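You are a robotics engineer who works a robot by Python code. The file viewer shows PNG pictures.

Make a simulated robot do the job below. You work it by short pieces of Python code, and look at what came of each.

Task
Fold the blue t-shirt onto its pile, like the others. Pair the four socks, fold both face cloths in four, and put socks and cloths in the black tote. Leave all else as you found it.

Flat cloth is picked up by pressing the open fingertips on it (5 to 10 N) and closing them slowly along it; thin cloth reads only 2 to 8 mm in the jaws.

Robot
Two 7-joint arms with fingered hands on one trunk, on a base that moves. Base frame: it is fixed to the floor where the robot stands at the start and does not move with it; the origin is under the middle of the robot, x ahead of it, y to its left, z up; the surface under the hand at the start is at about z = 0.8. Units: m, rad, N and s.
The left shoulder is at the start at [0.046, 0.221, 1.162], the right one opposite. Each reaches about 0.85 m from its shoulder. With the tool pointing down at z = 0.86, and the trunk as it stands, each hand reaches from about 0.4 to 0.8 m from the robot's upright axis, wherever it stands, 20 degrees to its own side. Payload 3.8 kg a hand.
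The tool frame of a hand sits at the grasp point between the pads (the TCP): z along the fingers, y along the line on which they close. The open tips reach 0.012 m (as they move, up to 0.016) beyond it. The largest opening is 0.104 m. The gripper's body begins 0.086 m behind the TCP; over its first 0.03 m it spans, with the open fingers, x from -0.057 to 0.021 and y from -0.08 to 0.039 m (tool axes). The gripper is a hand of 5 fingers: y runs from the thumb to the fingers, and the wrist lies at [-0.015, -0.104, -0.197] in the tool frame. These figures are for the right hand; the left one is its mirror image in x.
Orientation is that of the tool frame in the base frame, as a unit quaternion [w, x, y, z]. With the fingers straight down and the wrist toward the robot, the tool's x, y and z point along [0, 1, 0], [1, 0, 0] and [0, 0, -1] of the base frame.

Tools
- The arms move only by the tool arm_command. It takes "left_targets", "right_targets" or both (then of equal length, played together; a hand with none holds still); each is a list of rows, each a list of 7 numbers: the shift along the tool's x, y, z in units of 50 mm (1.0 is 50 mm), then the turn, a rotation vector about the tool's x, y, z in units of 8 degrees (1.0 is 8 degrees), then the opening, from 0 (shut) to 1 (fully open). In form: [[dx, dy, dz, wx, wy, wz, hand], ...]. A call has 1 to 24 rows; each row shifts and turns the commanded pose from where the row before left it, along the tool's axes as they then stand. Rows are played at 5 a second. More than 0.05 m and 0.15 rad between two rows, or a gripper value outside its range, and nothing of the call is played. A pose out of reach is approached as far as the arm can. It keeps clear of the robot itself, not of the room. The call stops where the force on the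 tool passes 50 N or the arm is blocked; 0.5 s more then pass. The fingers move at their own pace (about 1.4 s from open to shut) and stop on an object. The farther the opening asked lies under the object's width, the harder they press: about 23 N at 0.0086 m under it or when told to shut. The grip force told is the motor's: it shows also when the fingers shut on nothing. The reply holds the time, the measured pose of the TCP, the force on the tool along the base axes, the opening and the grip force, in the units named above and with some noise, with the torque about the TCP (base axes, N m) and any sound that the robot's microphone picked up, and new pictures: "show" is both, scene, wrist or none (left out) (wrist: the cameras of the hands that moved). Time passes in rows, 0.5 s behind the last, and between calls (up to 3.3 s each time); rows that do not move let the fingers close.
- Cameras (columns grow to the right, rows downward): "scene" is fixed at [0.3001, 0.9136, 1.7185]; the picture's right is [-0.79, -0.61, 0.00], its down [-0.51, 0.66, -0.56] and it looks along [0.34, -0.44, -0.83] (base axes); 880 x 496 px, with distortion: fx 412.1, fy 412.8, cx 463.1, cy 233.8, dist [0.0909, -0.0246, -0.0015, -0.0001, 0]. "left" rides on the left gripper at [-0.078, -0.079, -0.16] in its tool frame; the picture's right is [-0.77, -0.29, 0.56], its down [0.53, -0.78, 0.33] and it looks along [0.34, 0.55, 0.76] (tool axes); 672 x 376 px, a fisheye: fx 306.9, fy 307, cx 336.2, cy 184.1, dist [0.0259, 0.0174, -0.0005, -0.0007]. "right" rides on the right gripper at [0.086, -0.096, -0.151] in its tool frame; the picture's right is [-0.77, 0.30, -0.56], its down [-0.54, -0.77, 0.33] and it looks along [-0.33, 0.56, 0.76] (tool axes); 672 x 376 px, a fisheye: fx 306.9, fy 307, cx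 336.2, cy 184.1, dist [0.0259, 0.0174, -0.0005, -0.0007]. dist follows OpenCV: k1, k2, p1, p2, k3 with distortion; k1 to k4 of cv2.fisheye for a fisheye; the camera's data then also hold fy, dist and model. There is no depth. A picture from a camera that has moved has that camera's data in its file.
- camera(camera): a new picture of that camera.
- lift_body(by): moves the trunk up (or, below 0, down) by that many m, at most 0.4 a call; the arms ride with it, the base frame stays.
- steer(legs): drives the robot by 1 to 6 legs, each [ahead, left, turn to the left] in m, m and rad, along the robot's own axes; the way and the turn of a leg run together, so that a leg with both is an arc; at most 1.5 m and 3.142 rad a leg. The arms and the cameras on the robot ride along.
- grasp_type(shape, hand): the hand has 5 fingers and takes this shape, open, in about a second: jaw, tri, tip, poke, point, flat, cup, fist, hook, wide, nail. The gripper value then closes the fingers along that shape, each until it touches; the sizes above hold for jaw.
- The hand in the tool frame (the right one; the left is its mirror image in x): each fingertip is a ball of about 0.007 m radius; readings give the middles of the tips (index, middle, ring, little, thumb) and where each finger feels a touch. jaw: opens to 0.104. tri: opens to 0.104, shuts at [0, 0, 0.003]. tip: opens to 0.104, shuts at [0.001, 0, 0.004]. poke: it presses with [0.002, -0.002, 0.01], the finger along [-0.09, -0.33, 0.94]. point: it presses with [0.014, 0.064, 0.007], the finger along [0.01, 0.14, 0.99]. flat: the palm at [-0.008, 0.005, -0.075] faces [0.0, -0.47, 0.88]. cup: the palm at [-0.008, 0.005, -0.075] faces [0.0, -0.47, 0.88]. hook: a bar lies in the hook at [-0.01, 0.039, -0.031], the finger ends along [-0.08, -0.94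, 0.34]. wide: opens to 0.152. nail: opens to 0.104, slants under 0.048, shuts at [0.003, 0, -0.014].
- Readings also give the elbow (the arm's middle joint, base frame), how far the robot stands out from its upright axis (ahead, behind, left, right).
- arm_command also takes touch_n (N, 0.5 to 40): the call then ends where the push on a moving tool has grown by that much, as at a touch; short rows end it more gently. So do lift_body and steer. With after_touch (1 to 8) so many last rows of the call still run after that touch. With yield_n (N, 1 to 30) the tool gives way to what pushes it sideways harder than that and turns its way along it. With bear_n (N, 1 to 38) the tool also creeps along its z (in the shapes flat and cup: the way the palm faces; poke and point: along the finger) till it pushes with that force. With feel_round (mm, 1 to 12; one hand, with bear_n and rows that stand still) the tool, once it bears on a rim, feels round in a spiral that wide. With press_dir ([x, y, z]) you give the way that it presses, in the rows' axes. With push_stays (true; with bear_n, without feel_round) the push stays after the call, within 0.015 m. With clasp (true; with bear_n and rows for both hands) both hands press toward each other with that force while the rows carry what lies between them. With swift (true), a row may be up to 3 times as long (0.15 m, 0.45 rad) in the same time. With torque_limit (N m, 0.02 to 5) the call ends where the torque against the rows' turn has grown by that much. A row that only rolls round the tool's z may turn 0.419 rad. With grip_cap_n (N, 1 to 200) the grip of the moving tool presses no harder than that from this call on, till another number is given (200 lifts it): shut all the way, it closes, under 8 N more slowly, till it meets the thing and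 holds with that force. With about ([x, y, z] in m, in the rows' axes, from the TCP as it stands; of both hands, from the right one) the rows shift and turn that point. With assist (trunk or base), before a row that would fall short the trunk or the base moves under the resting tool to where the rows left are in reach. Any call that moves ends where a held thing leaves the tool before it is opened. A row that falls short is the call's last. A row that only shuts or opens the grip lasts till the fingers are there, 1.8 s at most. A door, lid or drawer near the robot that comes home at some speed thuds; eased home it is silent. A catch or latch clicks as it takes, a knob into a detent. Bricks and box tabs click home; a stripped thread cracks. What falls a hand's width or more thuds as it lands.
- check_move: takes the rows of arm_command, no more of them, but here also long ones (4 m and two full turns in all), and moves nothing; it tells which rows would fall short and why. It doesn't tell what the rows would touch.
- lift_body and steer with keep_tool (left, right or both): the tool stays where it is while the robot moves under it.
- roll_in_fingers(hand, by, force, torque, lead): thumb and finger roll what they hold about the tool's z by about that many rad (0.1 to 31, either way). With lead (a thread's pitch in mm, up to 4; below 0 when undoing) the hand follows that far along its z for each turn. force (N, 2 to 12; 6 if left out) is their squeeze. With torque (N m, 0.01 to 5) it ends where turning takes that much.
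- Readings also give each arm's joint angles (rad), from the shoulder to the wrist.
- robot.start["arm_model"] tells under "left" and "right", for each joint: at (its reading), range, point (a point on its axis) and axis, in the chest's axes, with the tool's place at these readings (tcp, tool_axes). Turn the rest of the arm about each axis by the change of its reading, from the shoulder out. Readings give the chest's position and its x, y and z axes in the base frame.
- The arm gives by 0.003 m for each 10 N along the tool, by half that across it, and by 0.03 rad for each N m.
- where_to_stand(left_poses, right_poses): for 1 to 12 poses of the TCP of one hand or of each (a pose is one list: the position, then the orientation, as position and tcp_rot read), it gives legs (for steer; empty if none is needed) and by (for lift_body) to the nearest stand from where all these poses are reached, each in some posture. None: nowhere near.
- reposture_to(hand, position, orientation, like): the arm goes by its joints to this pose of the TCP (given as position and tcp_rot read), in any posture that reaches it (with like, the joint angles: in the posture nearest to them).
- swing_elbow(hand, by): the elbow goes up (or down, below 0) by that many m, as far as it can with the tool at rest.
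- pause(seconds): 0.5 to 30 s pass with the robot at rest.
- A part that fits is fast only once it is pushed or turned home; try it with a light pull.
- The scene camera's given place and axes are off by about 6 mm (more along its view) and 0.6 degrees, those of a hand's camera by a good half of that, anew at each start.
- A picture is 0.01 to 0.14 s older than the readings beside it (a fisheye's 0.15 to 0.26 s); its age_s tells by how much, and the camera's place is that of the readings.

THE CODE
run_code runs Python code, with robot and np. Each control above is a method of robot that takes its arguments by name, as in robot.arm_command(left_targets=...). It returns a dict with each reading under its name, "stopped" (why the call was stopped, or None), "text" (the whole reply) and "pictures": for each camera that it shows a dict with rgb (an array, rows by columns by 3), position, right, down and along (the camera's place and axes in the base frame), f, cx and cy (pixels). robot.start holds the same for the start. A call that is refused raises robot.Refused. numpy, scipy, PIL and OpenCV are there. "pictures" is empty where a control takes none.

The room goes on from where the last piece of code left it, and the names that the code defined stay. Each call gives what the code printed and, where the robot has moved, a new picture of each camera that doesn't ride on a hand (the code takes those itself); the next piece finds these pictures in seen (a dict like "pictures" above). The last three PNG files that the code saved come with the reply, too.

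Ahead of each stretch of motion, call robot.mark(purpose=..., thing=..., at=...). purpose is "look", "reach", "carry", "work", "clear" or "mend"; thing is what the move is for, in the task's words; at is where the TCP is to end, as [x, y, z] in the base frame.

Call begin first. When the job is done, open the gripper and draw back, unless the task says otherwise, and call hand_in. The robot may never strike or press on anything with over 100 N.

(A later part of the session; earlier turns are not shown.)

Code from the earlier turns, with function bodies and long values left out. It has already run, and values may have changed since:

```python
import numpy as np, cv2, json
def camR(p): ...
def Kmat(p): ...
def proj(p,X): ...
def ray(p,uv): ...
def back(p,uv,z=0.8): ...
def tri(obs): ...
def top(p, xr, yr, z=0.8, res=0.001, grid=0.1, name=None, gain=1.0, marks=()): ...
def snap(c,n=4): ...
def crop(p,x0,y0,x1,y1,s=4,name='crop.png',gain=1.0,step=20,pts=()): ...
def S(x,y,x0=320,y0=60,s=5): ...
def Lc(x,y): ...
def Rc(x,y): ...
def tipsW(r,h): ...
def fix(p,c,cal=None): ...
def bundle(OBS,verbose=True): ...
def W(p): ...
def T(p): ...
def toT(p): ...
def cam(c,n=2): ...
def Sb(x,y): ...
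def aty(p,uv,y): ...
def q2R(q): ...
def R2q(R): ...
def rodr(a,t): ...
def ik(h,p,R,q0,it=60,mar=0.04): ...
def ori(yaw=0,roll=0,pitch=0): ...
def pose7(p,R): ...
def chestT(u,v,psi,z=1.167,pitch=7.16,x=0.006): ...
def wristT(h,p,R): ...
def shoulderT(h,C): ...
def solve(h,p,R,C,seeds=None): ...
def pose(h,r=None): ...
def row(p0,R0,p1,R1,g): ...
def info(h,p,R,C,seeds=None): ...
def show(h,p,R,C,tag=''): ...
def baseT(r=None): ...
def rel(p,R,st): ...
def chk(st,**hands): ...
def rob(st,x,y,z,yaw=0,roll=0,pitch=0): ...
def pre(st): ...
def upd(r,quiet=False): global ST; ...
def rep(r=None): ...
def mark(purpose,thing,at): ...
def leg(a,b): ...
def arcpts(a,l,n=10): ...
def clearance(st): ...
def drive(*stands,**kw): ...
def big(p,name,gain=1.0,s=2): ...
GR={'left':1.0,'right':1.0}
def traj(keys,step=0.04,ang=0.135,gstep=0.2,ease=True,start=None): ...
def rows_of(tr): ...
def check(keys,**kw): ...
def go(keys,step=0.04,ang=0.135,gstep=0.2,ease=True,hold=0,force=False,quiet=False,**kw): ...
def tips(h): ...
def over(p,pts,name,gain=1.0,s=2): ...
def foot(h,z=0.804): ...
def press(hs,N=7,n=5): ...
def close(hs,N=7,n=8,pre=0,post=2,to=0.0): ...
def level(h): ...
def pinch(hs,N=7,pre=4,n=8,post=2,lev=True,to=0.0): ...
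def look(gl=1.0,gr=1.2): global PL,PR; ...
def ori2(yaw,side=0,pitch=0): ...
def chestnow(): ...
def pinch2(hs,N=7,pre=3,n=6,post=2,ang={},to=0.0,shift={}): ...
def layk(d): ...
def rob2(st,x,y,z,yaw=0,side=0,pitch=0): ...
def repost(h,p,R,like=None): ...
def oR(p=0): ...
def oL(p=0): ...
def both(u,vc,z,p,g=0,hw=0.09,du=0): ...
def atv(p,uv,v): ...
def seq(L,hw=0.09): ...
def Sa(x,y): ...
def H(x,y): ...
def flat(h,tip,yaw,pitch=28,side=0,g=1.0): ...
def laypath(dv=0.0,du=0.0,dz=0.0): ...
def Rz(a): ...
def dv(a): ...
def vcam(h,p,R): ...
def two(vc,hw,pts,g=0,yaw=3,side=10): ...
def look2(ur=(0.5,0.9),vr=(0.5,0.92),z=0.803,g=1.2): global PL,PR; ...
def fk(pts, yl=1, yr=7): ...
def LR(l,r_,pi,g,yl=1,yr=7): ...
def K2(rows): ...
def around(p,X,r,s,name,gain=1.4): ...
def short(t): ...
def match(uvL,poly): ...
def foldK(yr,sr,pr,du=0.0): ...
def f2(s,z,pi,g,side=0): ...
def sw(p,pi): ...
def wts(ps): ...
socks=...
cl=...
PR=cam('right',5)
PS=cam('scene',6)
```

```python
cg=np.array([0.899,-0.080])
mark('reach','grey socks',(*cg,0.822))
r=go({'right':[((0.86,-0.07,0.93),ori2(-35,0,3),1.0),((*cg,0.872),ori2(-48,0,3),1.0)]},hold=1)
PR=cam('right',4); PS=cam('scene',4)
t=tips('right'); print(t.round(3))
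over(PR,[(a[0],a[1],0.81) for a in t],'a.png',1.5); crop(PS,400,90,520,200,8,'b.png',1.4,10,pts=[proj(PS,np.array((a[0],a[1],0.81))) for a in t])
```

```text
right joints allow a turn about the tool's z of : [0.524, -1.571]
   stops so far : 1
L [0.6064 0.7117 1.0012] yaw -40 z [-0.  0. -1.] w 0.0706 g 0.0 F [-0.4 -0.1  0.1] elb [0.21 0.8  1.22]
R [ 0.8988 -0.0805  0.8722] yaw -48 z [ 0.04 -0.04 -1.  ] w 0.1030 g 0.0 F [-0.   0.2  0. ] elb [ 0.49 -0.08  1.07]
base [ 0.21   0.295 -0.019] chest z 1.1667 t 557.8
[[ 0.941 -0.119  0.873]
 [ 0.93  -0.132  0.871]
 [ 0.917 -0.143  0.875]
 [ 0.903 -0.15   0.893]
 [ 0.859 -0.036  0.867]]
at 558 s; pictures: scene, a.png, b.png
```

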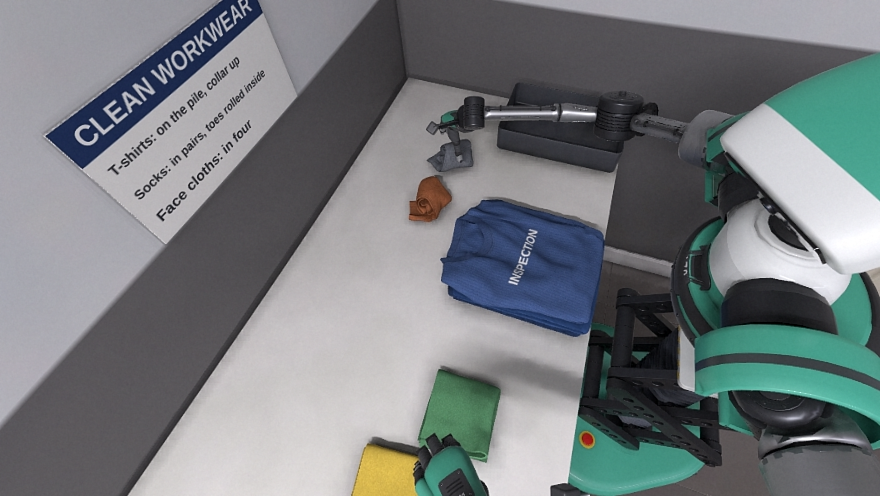

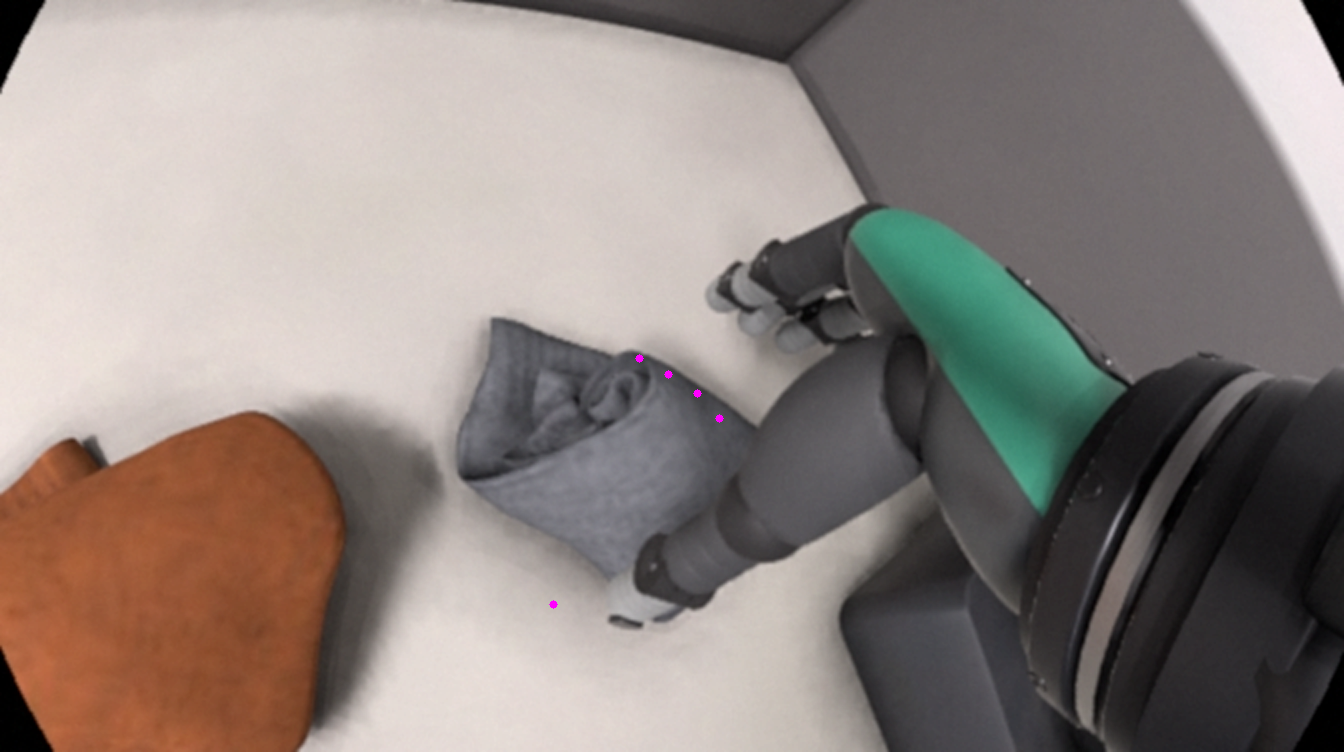

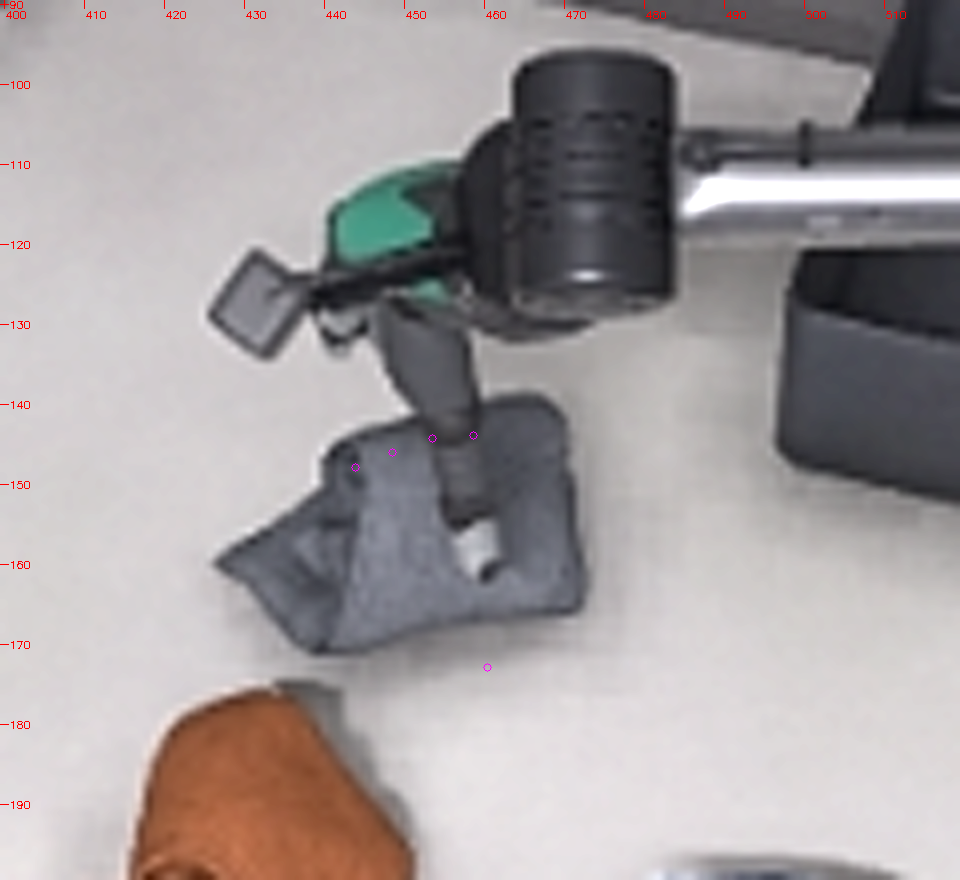

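```python
cg=np.array([0.904,-0.085])
mark('reach','grey socks',(*cg,0.817))
r=go({'right':[((*cg,0.85),ori2(-48,0,2),1.0),((*cg,0.821),ori2(-48,0,1),1.0)]},step=0.02,quiet=True)
r=pinch2(['right'],N=3,pre=3,n=6,post=2,to=0.33)
print(tips('right').round(3))
PR=cam('right',3); big(PR,'a.png',1.5)
mark('carry','grey socks',(0.885,-0.11,0.90))
r=go({'right':[((0.902,-0.087,0.85),ori2(-47,0,4),0.33),((0.885,-0.11,0.91),ori2(-40,0,12),0.33)]},step=0.025)
PR=cam('right',3); PS=cam('scene',3); big(PR,'b.png',1.5); crop(PS,400,60,560,200,6,'c.png',1.4,10)
```

```text
left_mean force : [-0.73, -0.31, 0.09]
   right_mean force : [-0.52, 0.51, 1.81]
   right joints allow a turn about the tool's z of : [0.349, -1.222]
   stops so far : 1
L [0.6063 0.7118 1.0009] yaw -40 z [-0.  0. -1.] w 0.0706 g 0.0 F [-0.8  0.3  0.6] elb [0.21 0.8  1.22]
R [ 0.9042 -0.0848  0.8131] yaw -48 z [ 0.01 -0.01 -1.  ] w 0.0323 g 11.5 F [0.1 0.1 0.4] elb [ 0.5  -0.05  1.06]
base [ 0.21   0.295 -0.019] chest z 1.167 t 563.9
[[ 0.921 -0.094  0.811]
 [ 0.91  -0.107  0.81 ]
 [ 0.897 -0.118  0.813]
 [ 0.887 -0.129  0.826]
 [ 0.891 -0.07   0.812]]
   right joints allow a turn about the tool's z of : [1.047, -1.745]
   stops so far : 1
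L [0.6066 0.7117 1.001 ] yaw -40 z [-0.  0. -1.] w 0.0706 g 0.0 F [-1.   0.1  0.1] elb [0.21 0.8  1.22]
R [ 0.8851 -0.1098  0.9095] yaw -40 z [ 0.16 -0.13 -0.98] w 0.0182 g 0.8 F [-0.1  0.6 -0.7] elb [ 0.45 -0.13  1.08]
base [ 0.21   0.295 -0.019] chest z 1.1671 t 565.8
at 566 s; pictures: scene, a.png, b.png, c.png
```

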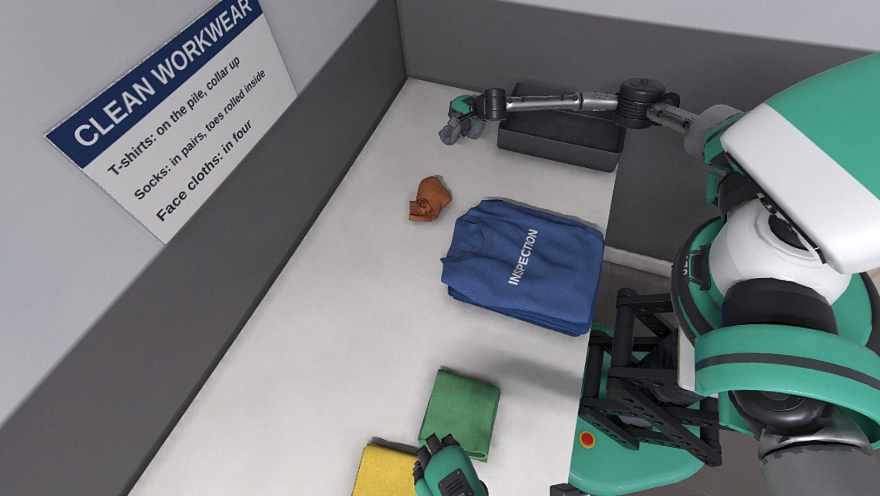

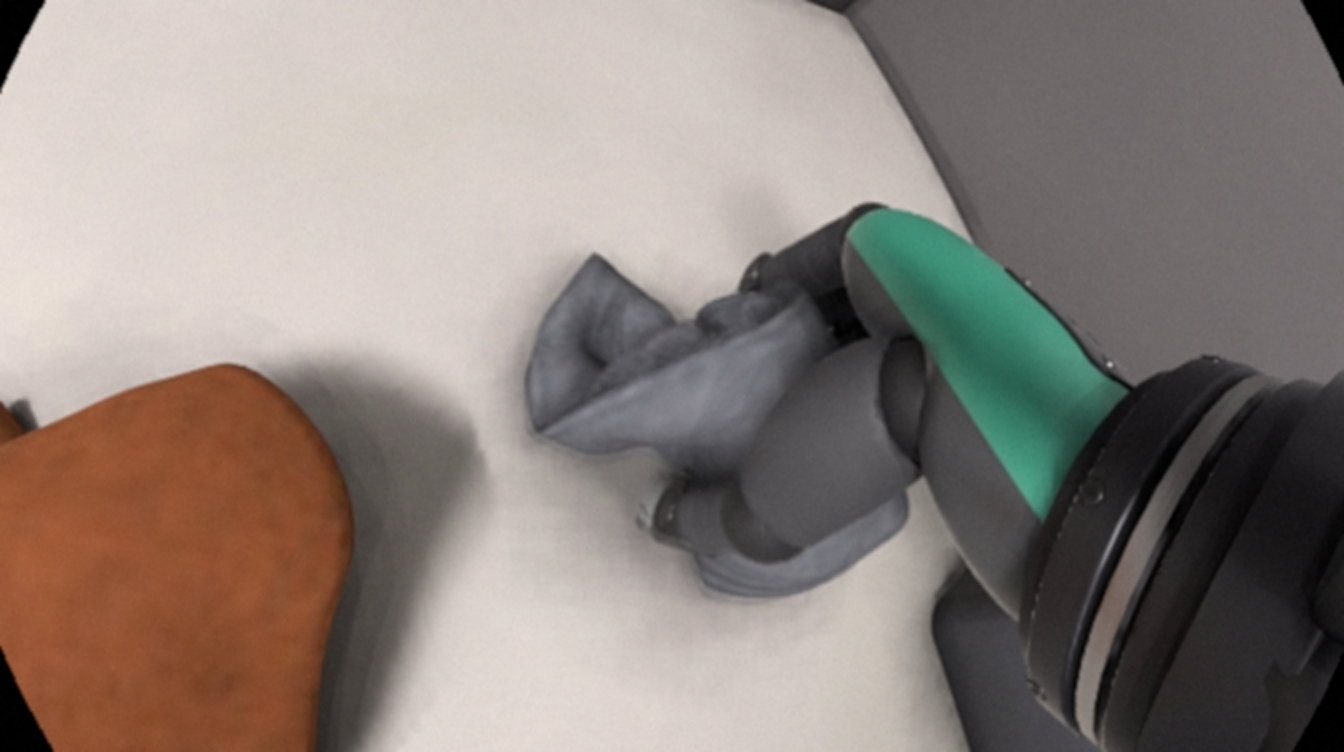

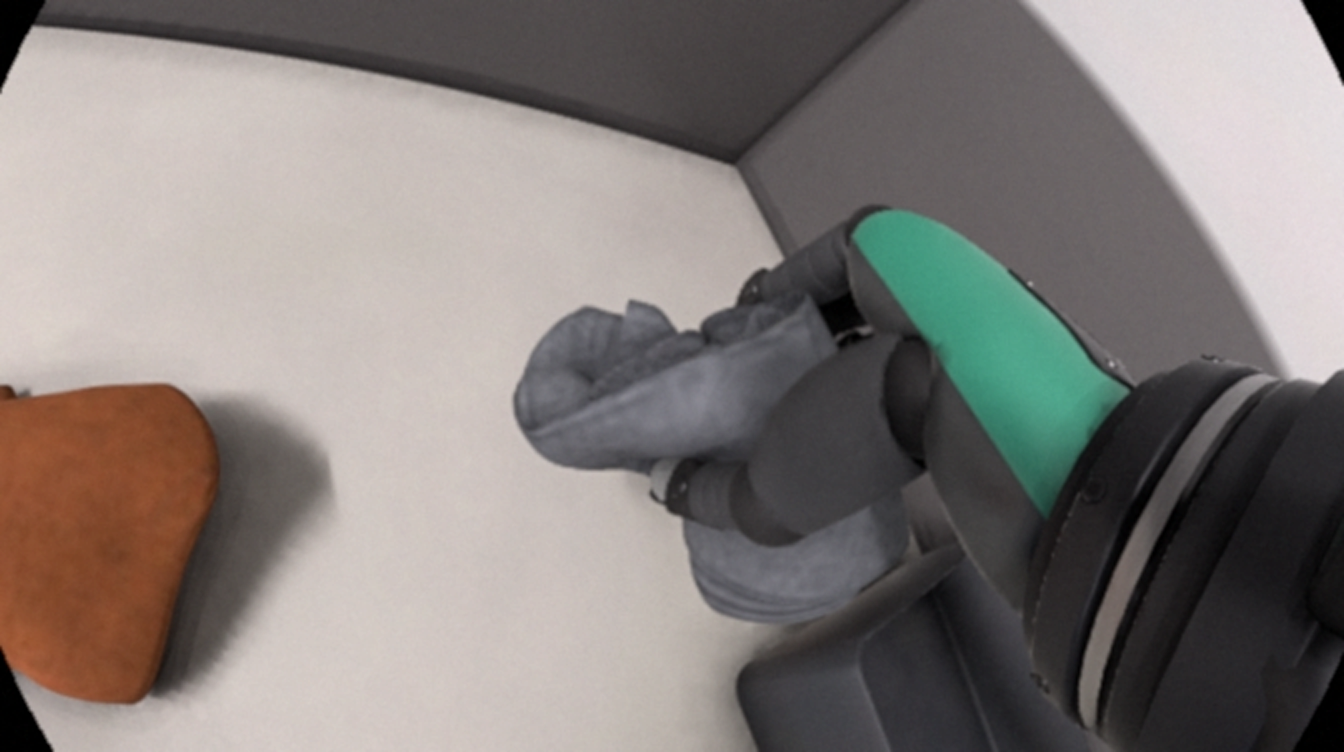

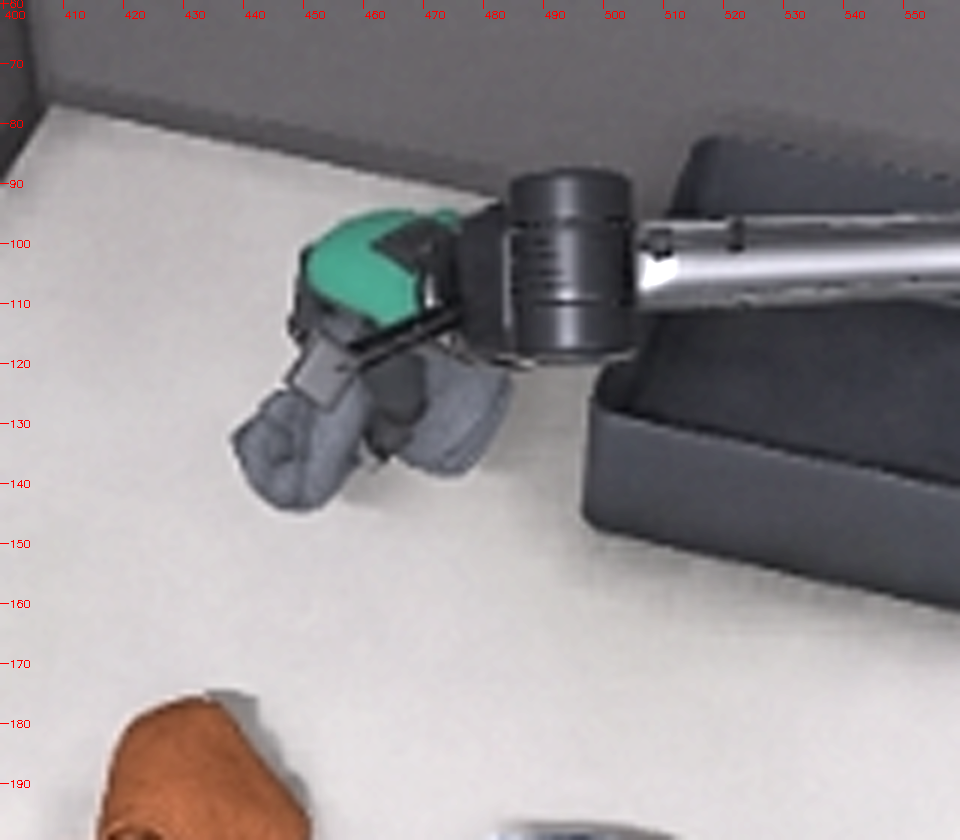

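```python
mark('carry','grey socks',(0.71,-0.33,0.92))
r=go({'right':[((0.84,-0.17,0.945),ori2(-32,0,12),0.33),((0.75,-0.29,0.945),ori2(-16,-3,10),0.33),((0.712,-0.328,0.915),ori2(-10,-3,7),0.33)]},step=0.035,hold=1)
PR=cam('right',4); PS=cam('scene',4); big(PR,'a.png',1.5); crop(PS,470,20,660,190,5,'b.png',1.8,10)
top(PR,(0.55,0.9),(-0.48,-0.12),0.877,0.0006,0.05,'c.png',2.0)
```

```text
right joints allow a turn about the tool's z of : [2.443, -1.047]
   stops so far : 1
L [0.6064 0.7116 1.0011] yaw -40 z [-0.  0. -1.] w 0.0706 g 0.0 F [-0.5  0.2  0.2] elb [0.21 0.8  1.22]
R [ 0.7131 -0.3299  0.9157] yaw -10 z [ 0.11 -0.08 -0.99] w 0.0182 g 0.7 F [-0.3  0.3 -0.3] elb [ 0.28 -0.22  1.16]
base [ 0.21   0.295 -0.019] chest z 1.1679 t 568.5
at 569 s; pictures: scene, a.png, b.png, c.png
```

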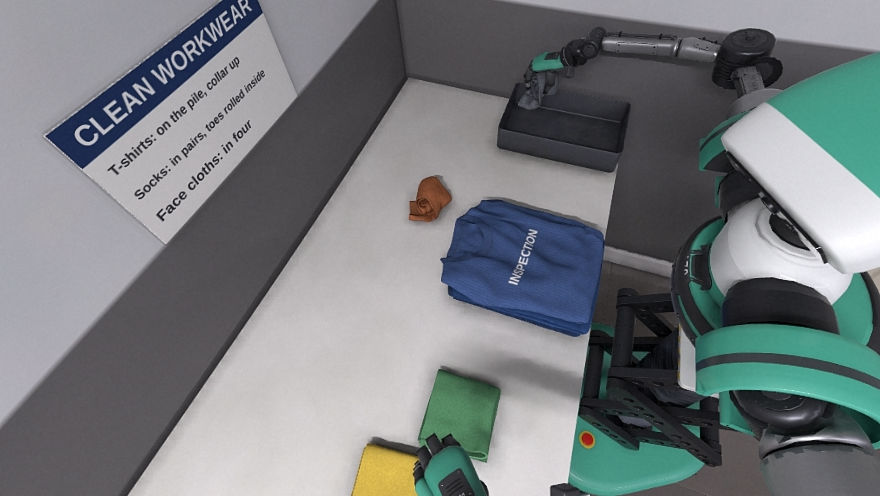

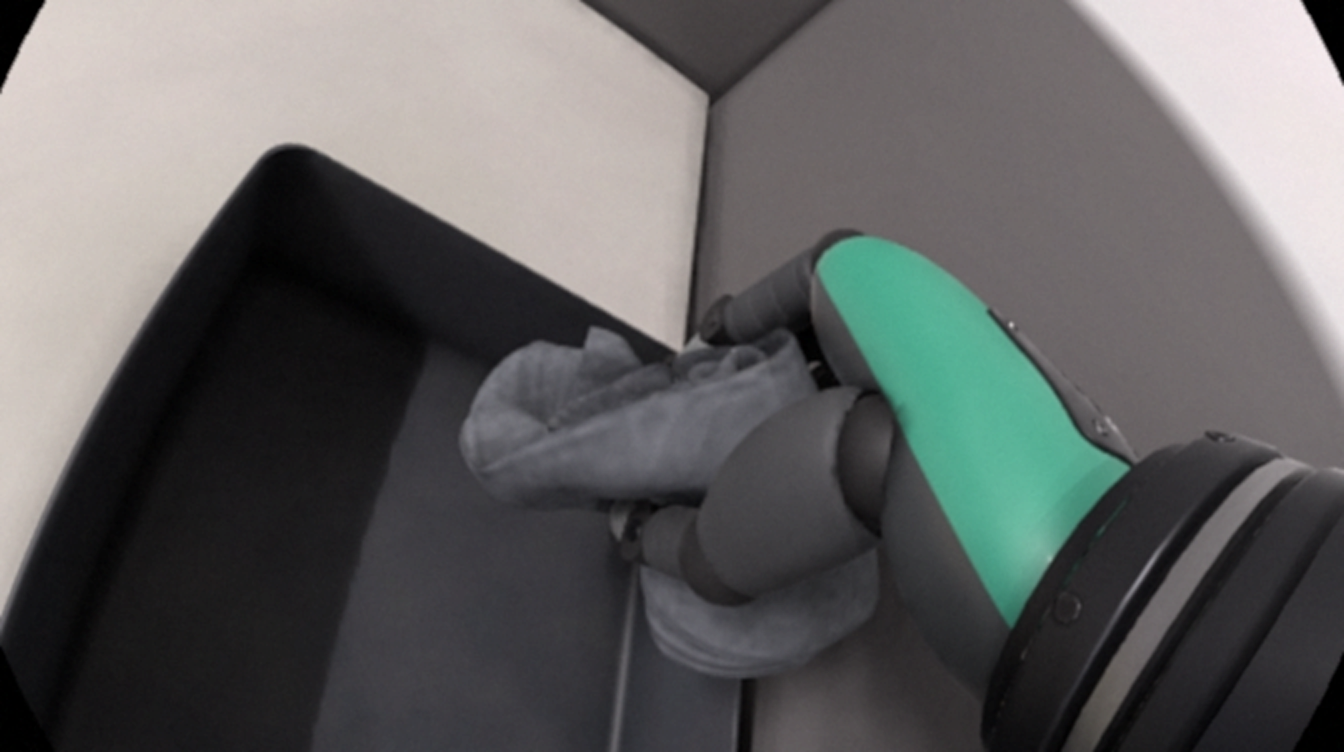

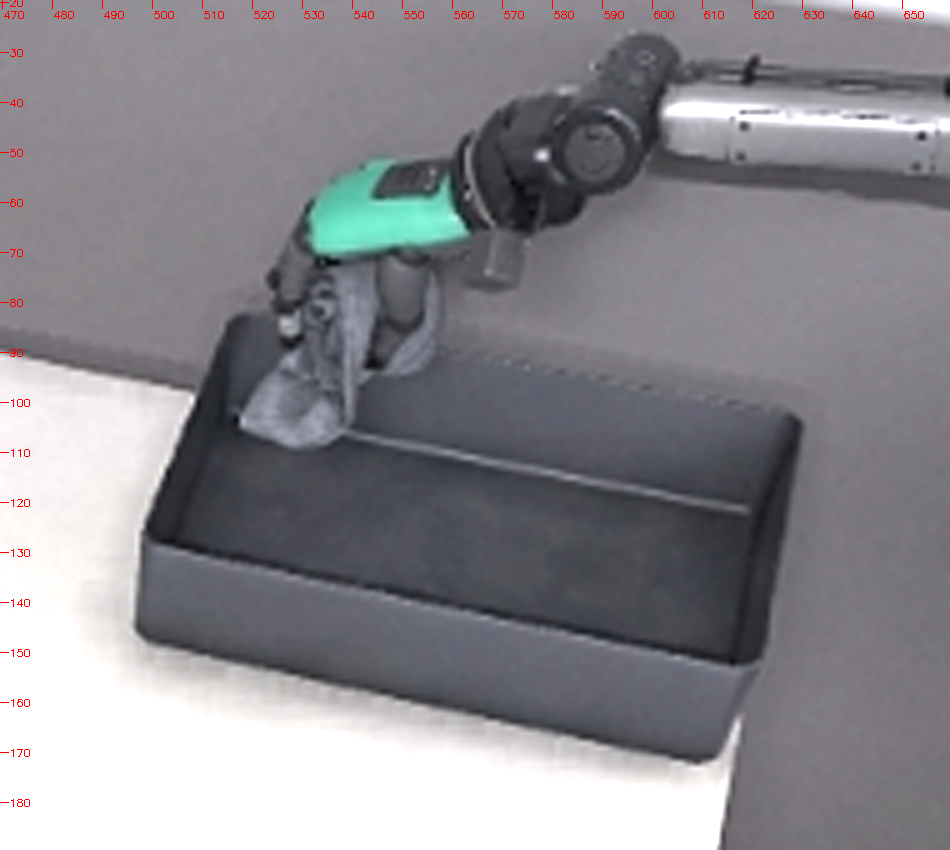

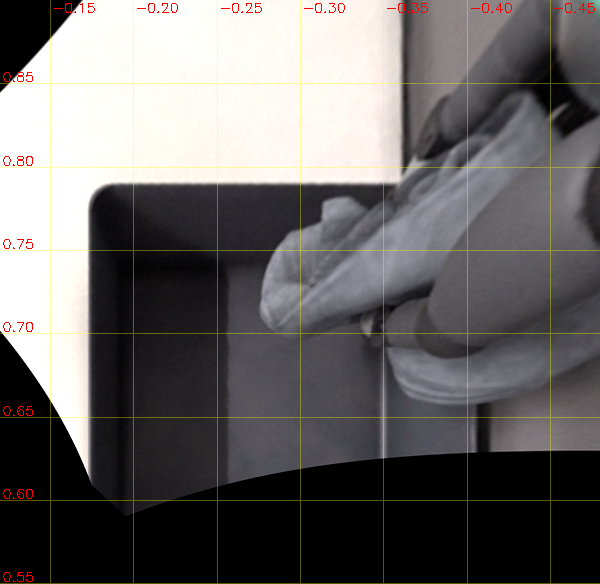

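```python
mark('carry','grey socks',(0.708,-0.326,0.823))
r=go({'right':[((0.709,-0.326,0.86),ori2(-8,-3,4),0.33),((0.708,-0.326,0.823),ori2(-8,-3,0),0.33)]},step=0.022)
if r and not r.get('stopped'):
    mark('clear','grey socks',(0.71,-0.32,0.93))
    r=go({'right':[((0.706,-0.326,0.825),ori2(-8,-3,-2),0.9),((0.706,-0.325,0.86),ori2(-8,-3,-2),0.95),((0.712,-0.315,0.93),ori2(-8,-3,0),0.95)]},step=0.025,gstep=0.13)
PR=cam('right',4); PS=cam('scene',4); big(PR,'a.png',1.6); crop(PS,470,20,660,190,5,'b.png',1.8,10)
```

```text
right joints allow a turn about the tool's z of : [0.0, -0.698]
   stops so far : 1
L [0.6065 0.7116 1.0011] yaw -40 z [-0.  0. -1.] w 0.0706 g 0.0 F [-0.6 -0.3  0.3] elb [0.21 0.8  1.22]
R [ 0.7077 -0.3253  0.8226] yaw -8 z [-0.01 -0.05 -1.  ] w 0.0182 g 0.7 F [ 0.3 -0.1 -0.3] elb [ 0.31 -0.21  1.13]
base [ 0.21   0.295 -0.019] chest z 1.1679 t 570.1
   right joints allow a turn about the tool's z of : [2.269, -0.873]
   stops so far : 1
L [0.6065 0.7116 1.0011] yaw -40 z [-0.  0. -1.] w 0.0706 g 0.2 F [-0.8 -0.4  0. ] elb [0.21 0.8  1.22]
R [ 0.7117 -0.3159  0.9302] yaw -8 z [-0.01 -0.05 -1.  ] w 0.0957 g 0.1 F [-0.1  0.3  0.1] elb [ 0.29 -0.22  1.16]
base [ 0.21   0.295 -0.019] chest z 1.1679 t 572.6
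at 573 s; pictures: scene, a.png, b.png
```

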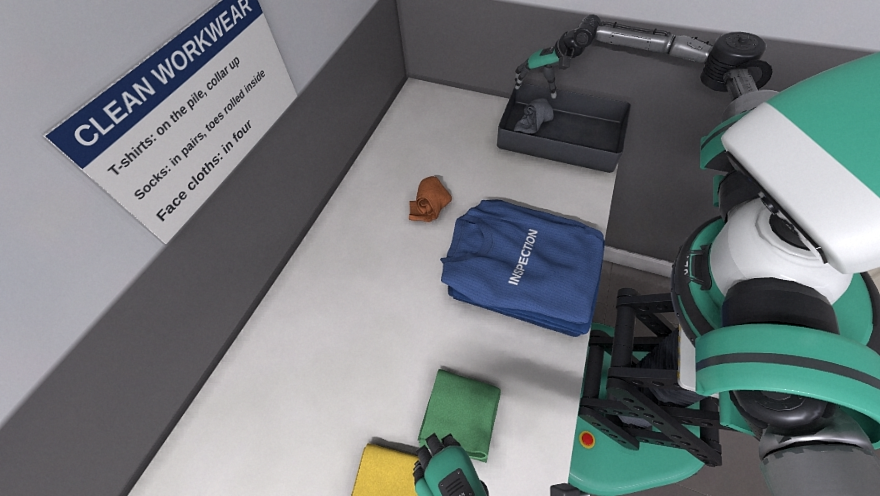

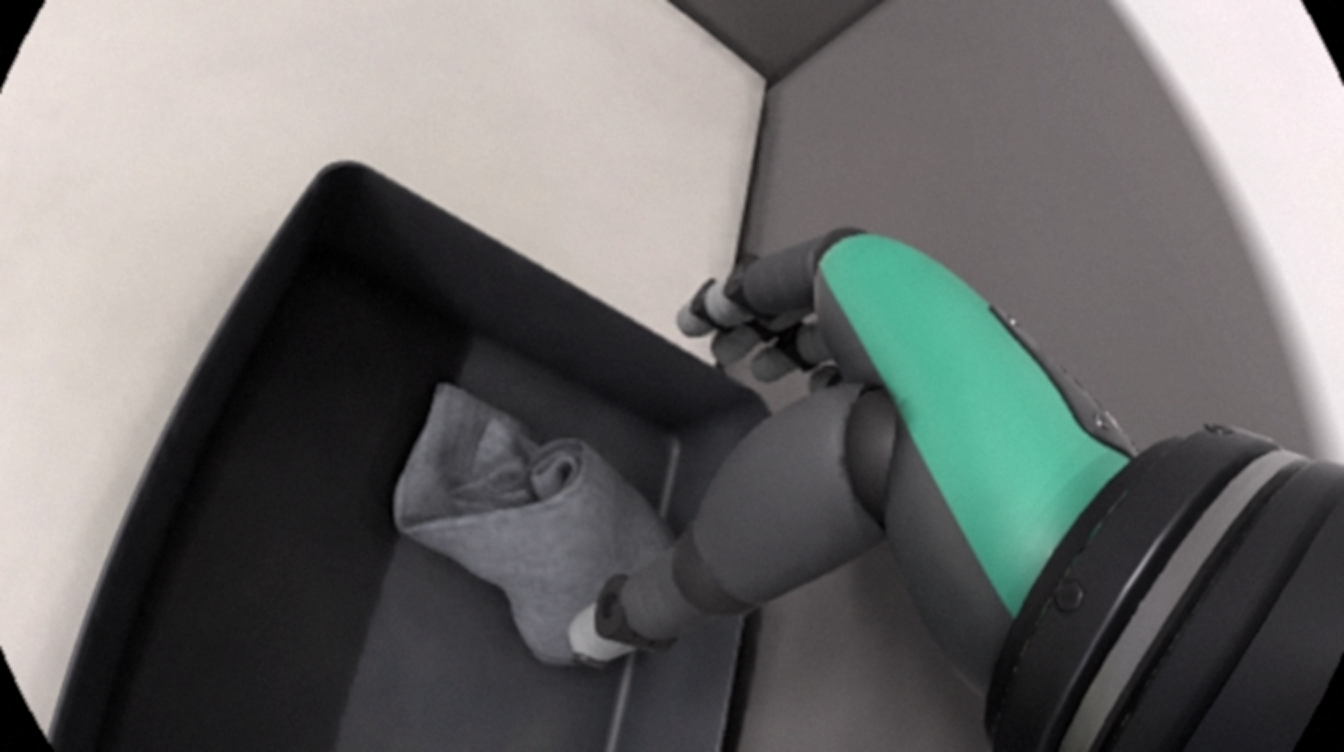

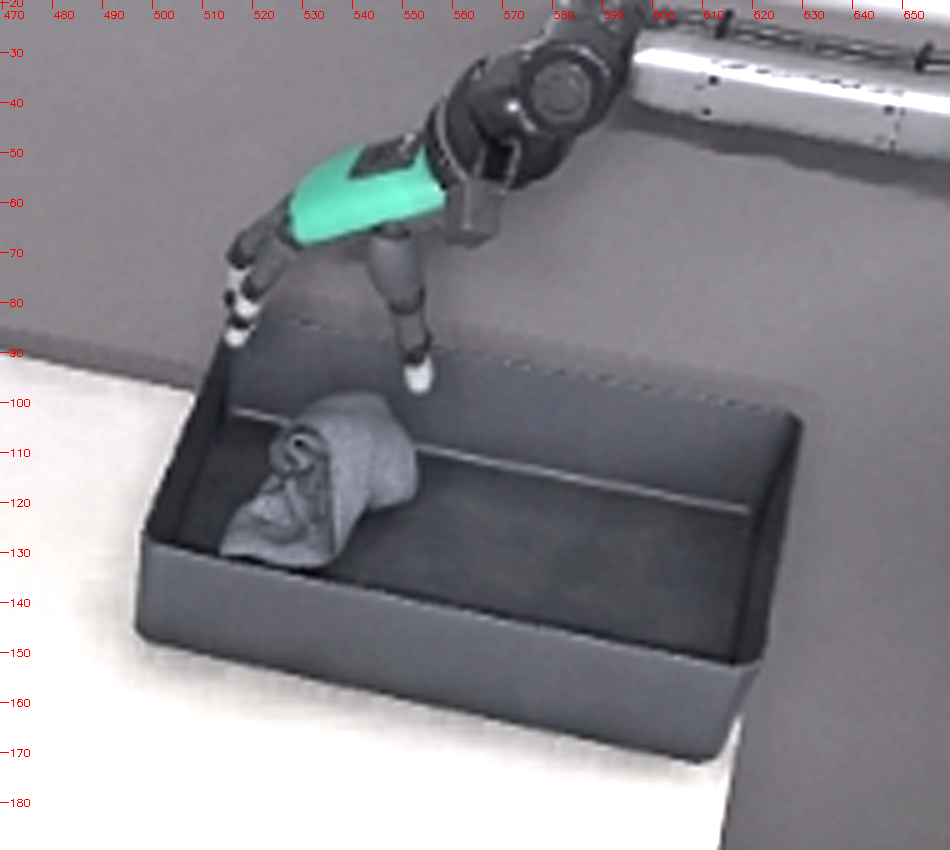

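```python
co=np.array([0.897,0.104])
mark('reach','orange socks',(*co,0.82))
r=go({'right':[((0.77,-0.16,0.955),ori2(-6,-1,3),1.0),((0.875,0.06,0.935),ori2(0,0,4),1.0),((*co,0.888),ori2(2,0,3),1.0)]},hold=1)
PR=cam('right',4); PS=cam('scene',4)
t=tips('right'); print(t.round(3))
over(PR,[(a[0],a[1],0.81) for a in t],'a.png',1.5); crop(PS,380,130,500,240,8,'b.png',1.4,10,pts=[proj(PS,np.array((a[0],a[1],0.81))) for a in t])
```

```text
right joints allow a turn about the tool's z of : [1.396, -1.047]
   stops so far : 1
L [0.6066 0.7117 1.001 ] yaw -40 z [-0.  0. -1.] w 0.0706 g 0.0 F [-0.6  0.1  0. ] elb [0.21 0.8  1.22]
R [0.8968 0.106  0.8892] yaw 2 z [ 0.05  0.   -1.  ] w 0.1006 g 0.1 F [0.1 0.3 0. ] elb [ 0.49 -0.07  1.08]
base [ 0.21   0.295 -0.019] chest z 1.1674 t 575.8
[[0.953 0.115 0.89 ]
 [0.957 0.097 0.888]
 [0.957 0.081 0.893]
 [0.952 0.066 0.911]
 [0.838 0.103 0.884]]
at 576 s; pictures: scene, a.png, b.png
```

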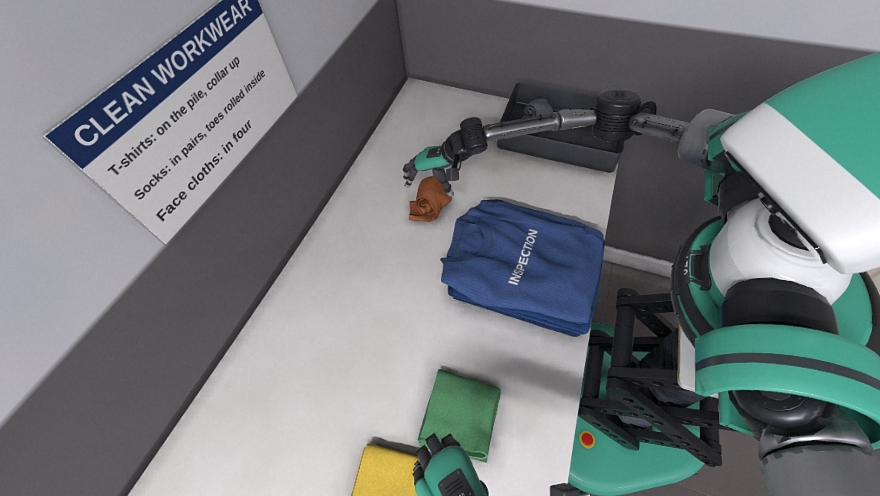

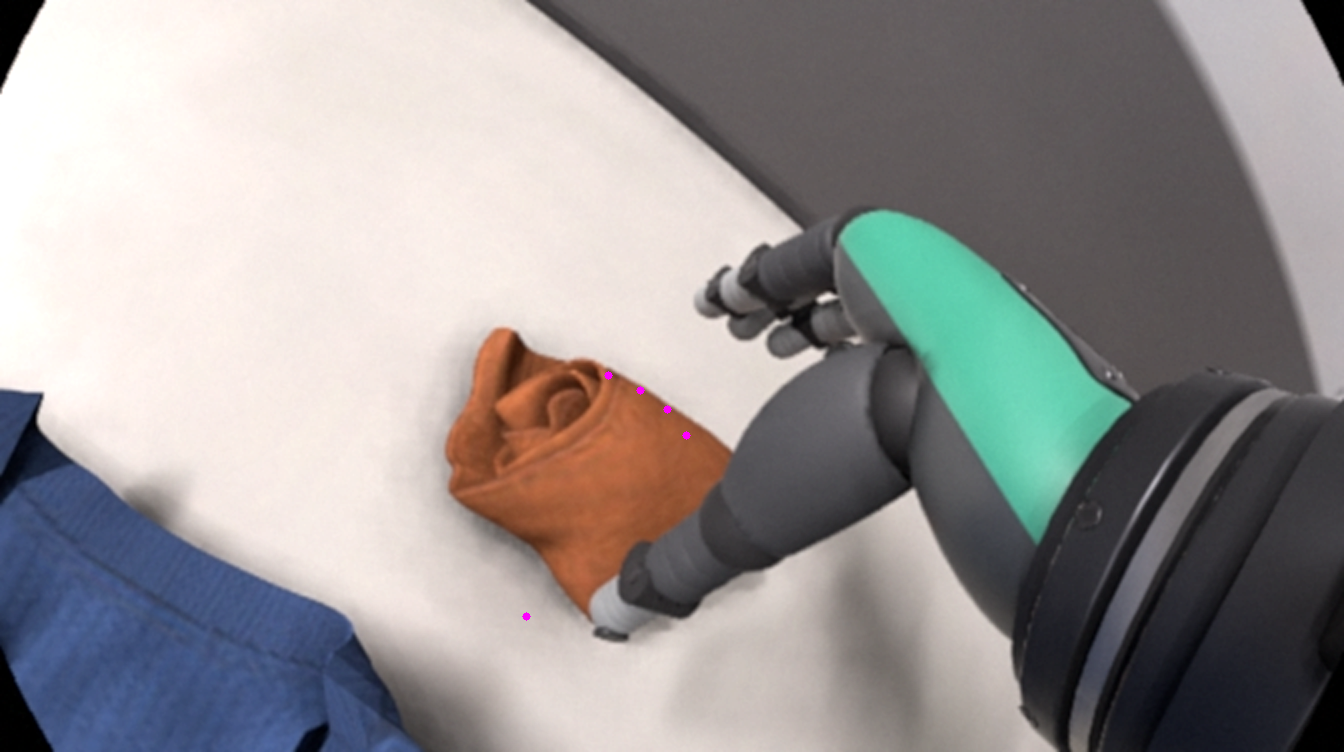

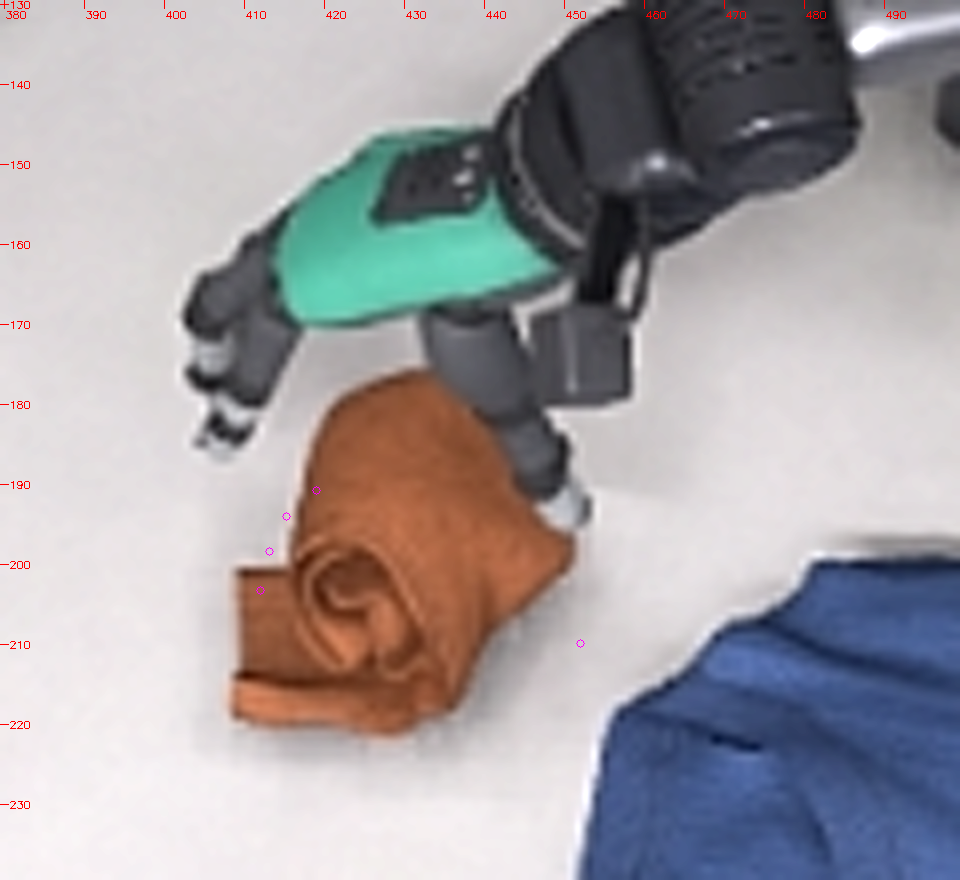

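```python
co=np.array([0.901,0.117])
mark('reach','orange socks',(*co,0.817))
r=go({'right':[((*co,0.865),ori2(3,0,2),1.0),((*co,0.821),ori2(3,0,1.5),1.0)]},step=0.02,quiet=True)
r=pinch2(['right'],N=3,pre=3,n=6,post=2,to=0.31)
print(tips('right').round(3))
PR=cam('right',3); big(PR,'a.png',1.5)
mark('carry','orange socks',(0.885,0.07,0.915))
r=go({'right':[((0.90,0.114,0.85),ori2(3,0,4),0.31),((0.885,0.07,0.915),ori2(2,0,10),0.31)]},step=0.025)
PR=cam('right',3); PS=cam('scene',3); big(PR,'b.png',1.5); crop(PS,380,110,520,240,7,'c.png',1.4,10)
```

```text
left_mean force : [-0.77, -0.15, 0.28]
   right_mean force : [0.09, -0.08, 1.7]
   right joints allow a turn about the tool's z of : [1.222, -0.873]
   stops so far : 1
L [0.6068 0.7117 1.0009] yaw -40 z [-0.  0. -1.] w 0.0706 g 0.0 F [-0.6  0.3  0.4] elb [0.21 0.8  1.22]
R [0.9014 0.1163 0.8121] yaw 3 z [ 0.03  0.   -1.  ] w 0.0251 g 6.1 F [ 0.3 -0.2  1.5] elb [ 0.5  -0.05  1.05]
base [ 0.21   0.295 -0.019] chest z 1.1674 t 582.4
[[0.915 0.123 0.81 ]
 [0.921 0.105 0.81 ]
 [0.921 0.089 0.812]
 [0.923 0.075 0.824]
 [0.891 0.117 0.812]]
   right joints allow a turn about the tool's z of : [1.745, -1.396]
   stops so far : 1
L [0.6065 0.7118 1.0011] yaw -40 z [-0.  0. -1.] w 0.0706 g 0.0 F [-1.   0.1  0.5] elb [0.21 0.8  1.22]
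R [0.8843 0.0704 0.9156] yaw 2 z [ 0.18  0.01 -0.98] w 0.0203 g 0.1 F [-0.1  0.1 -0.5] elb [ 0.46 -0.12  1.08]
base [ 0.21   0.295 -0.019] chest z 1.1678 t 584.3
at 585 s; pictures: scene, a.png, b.png, c.png
```

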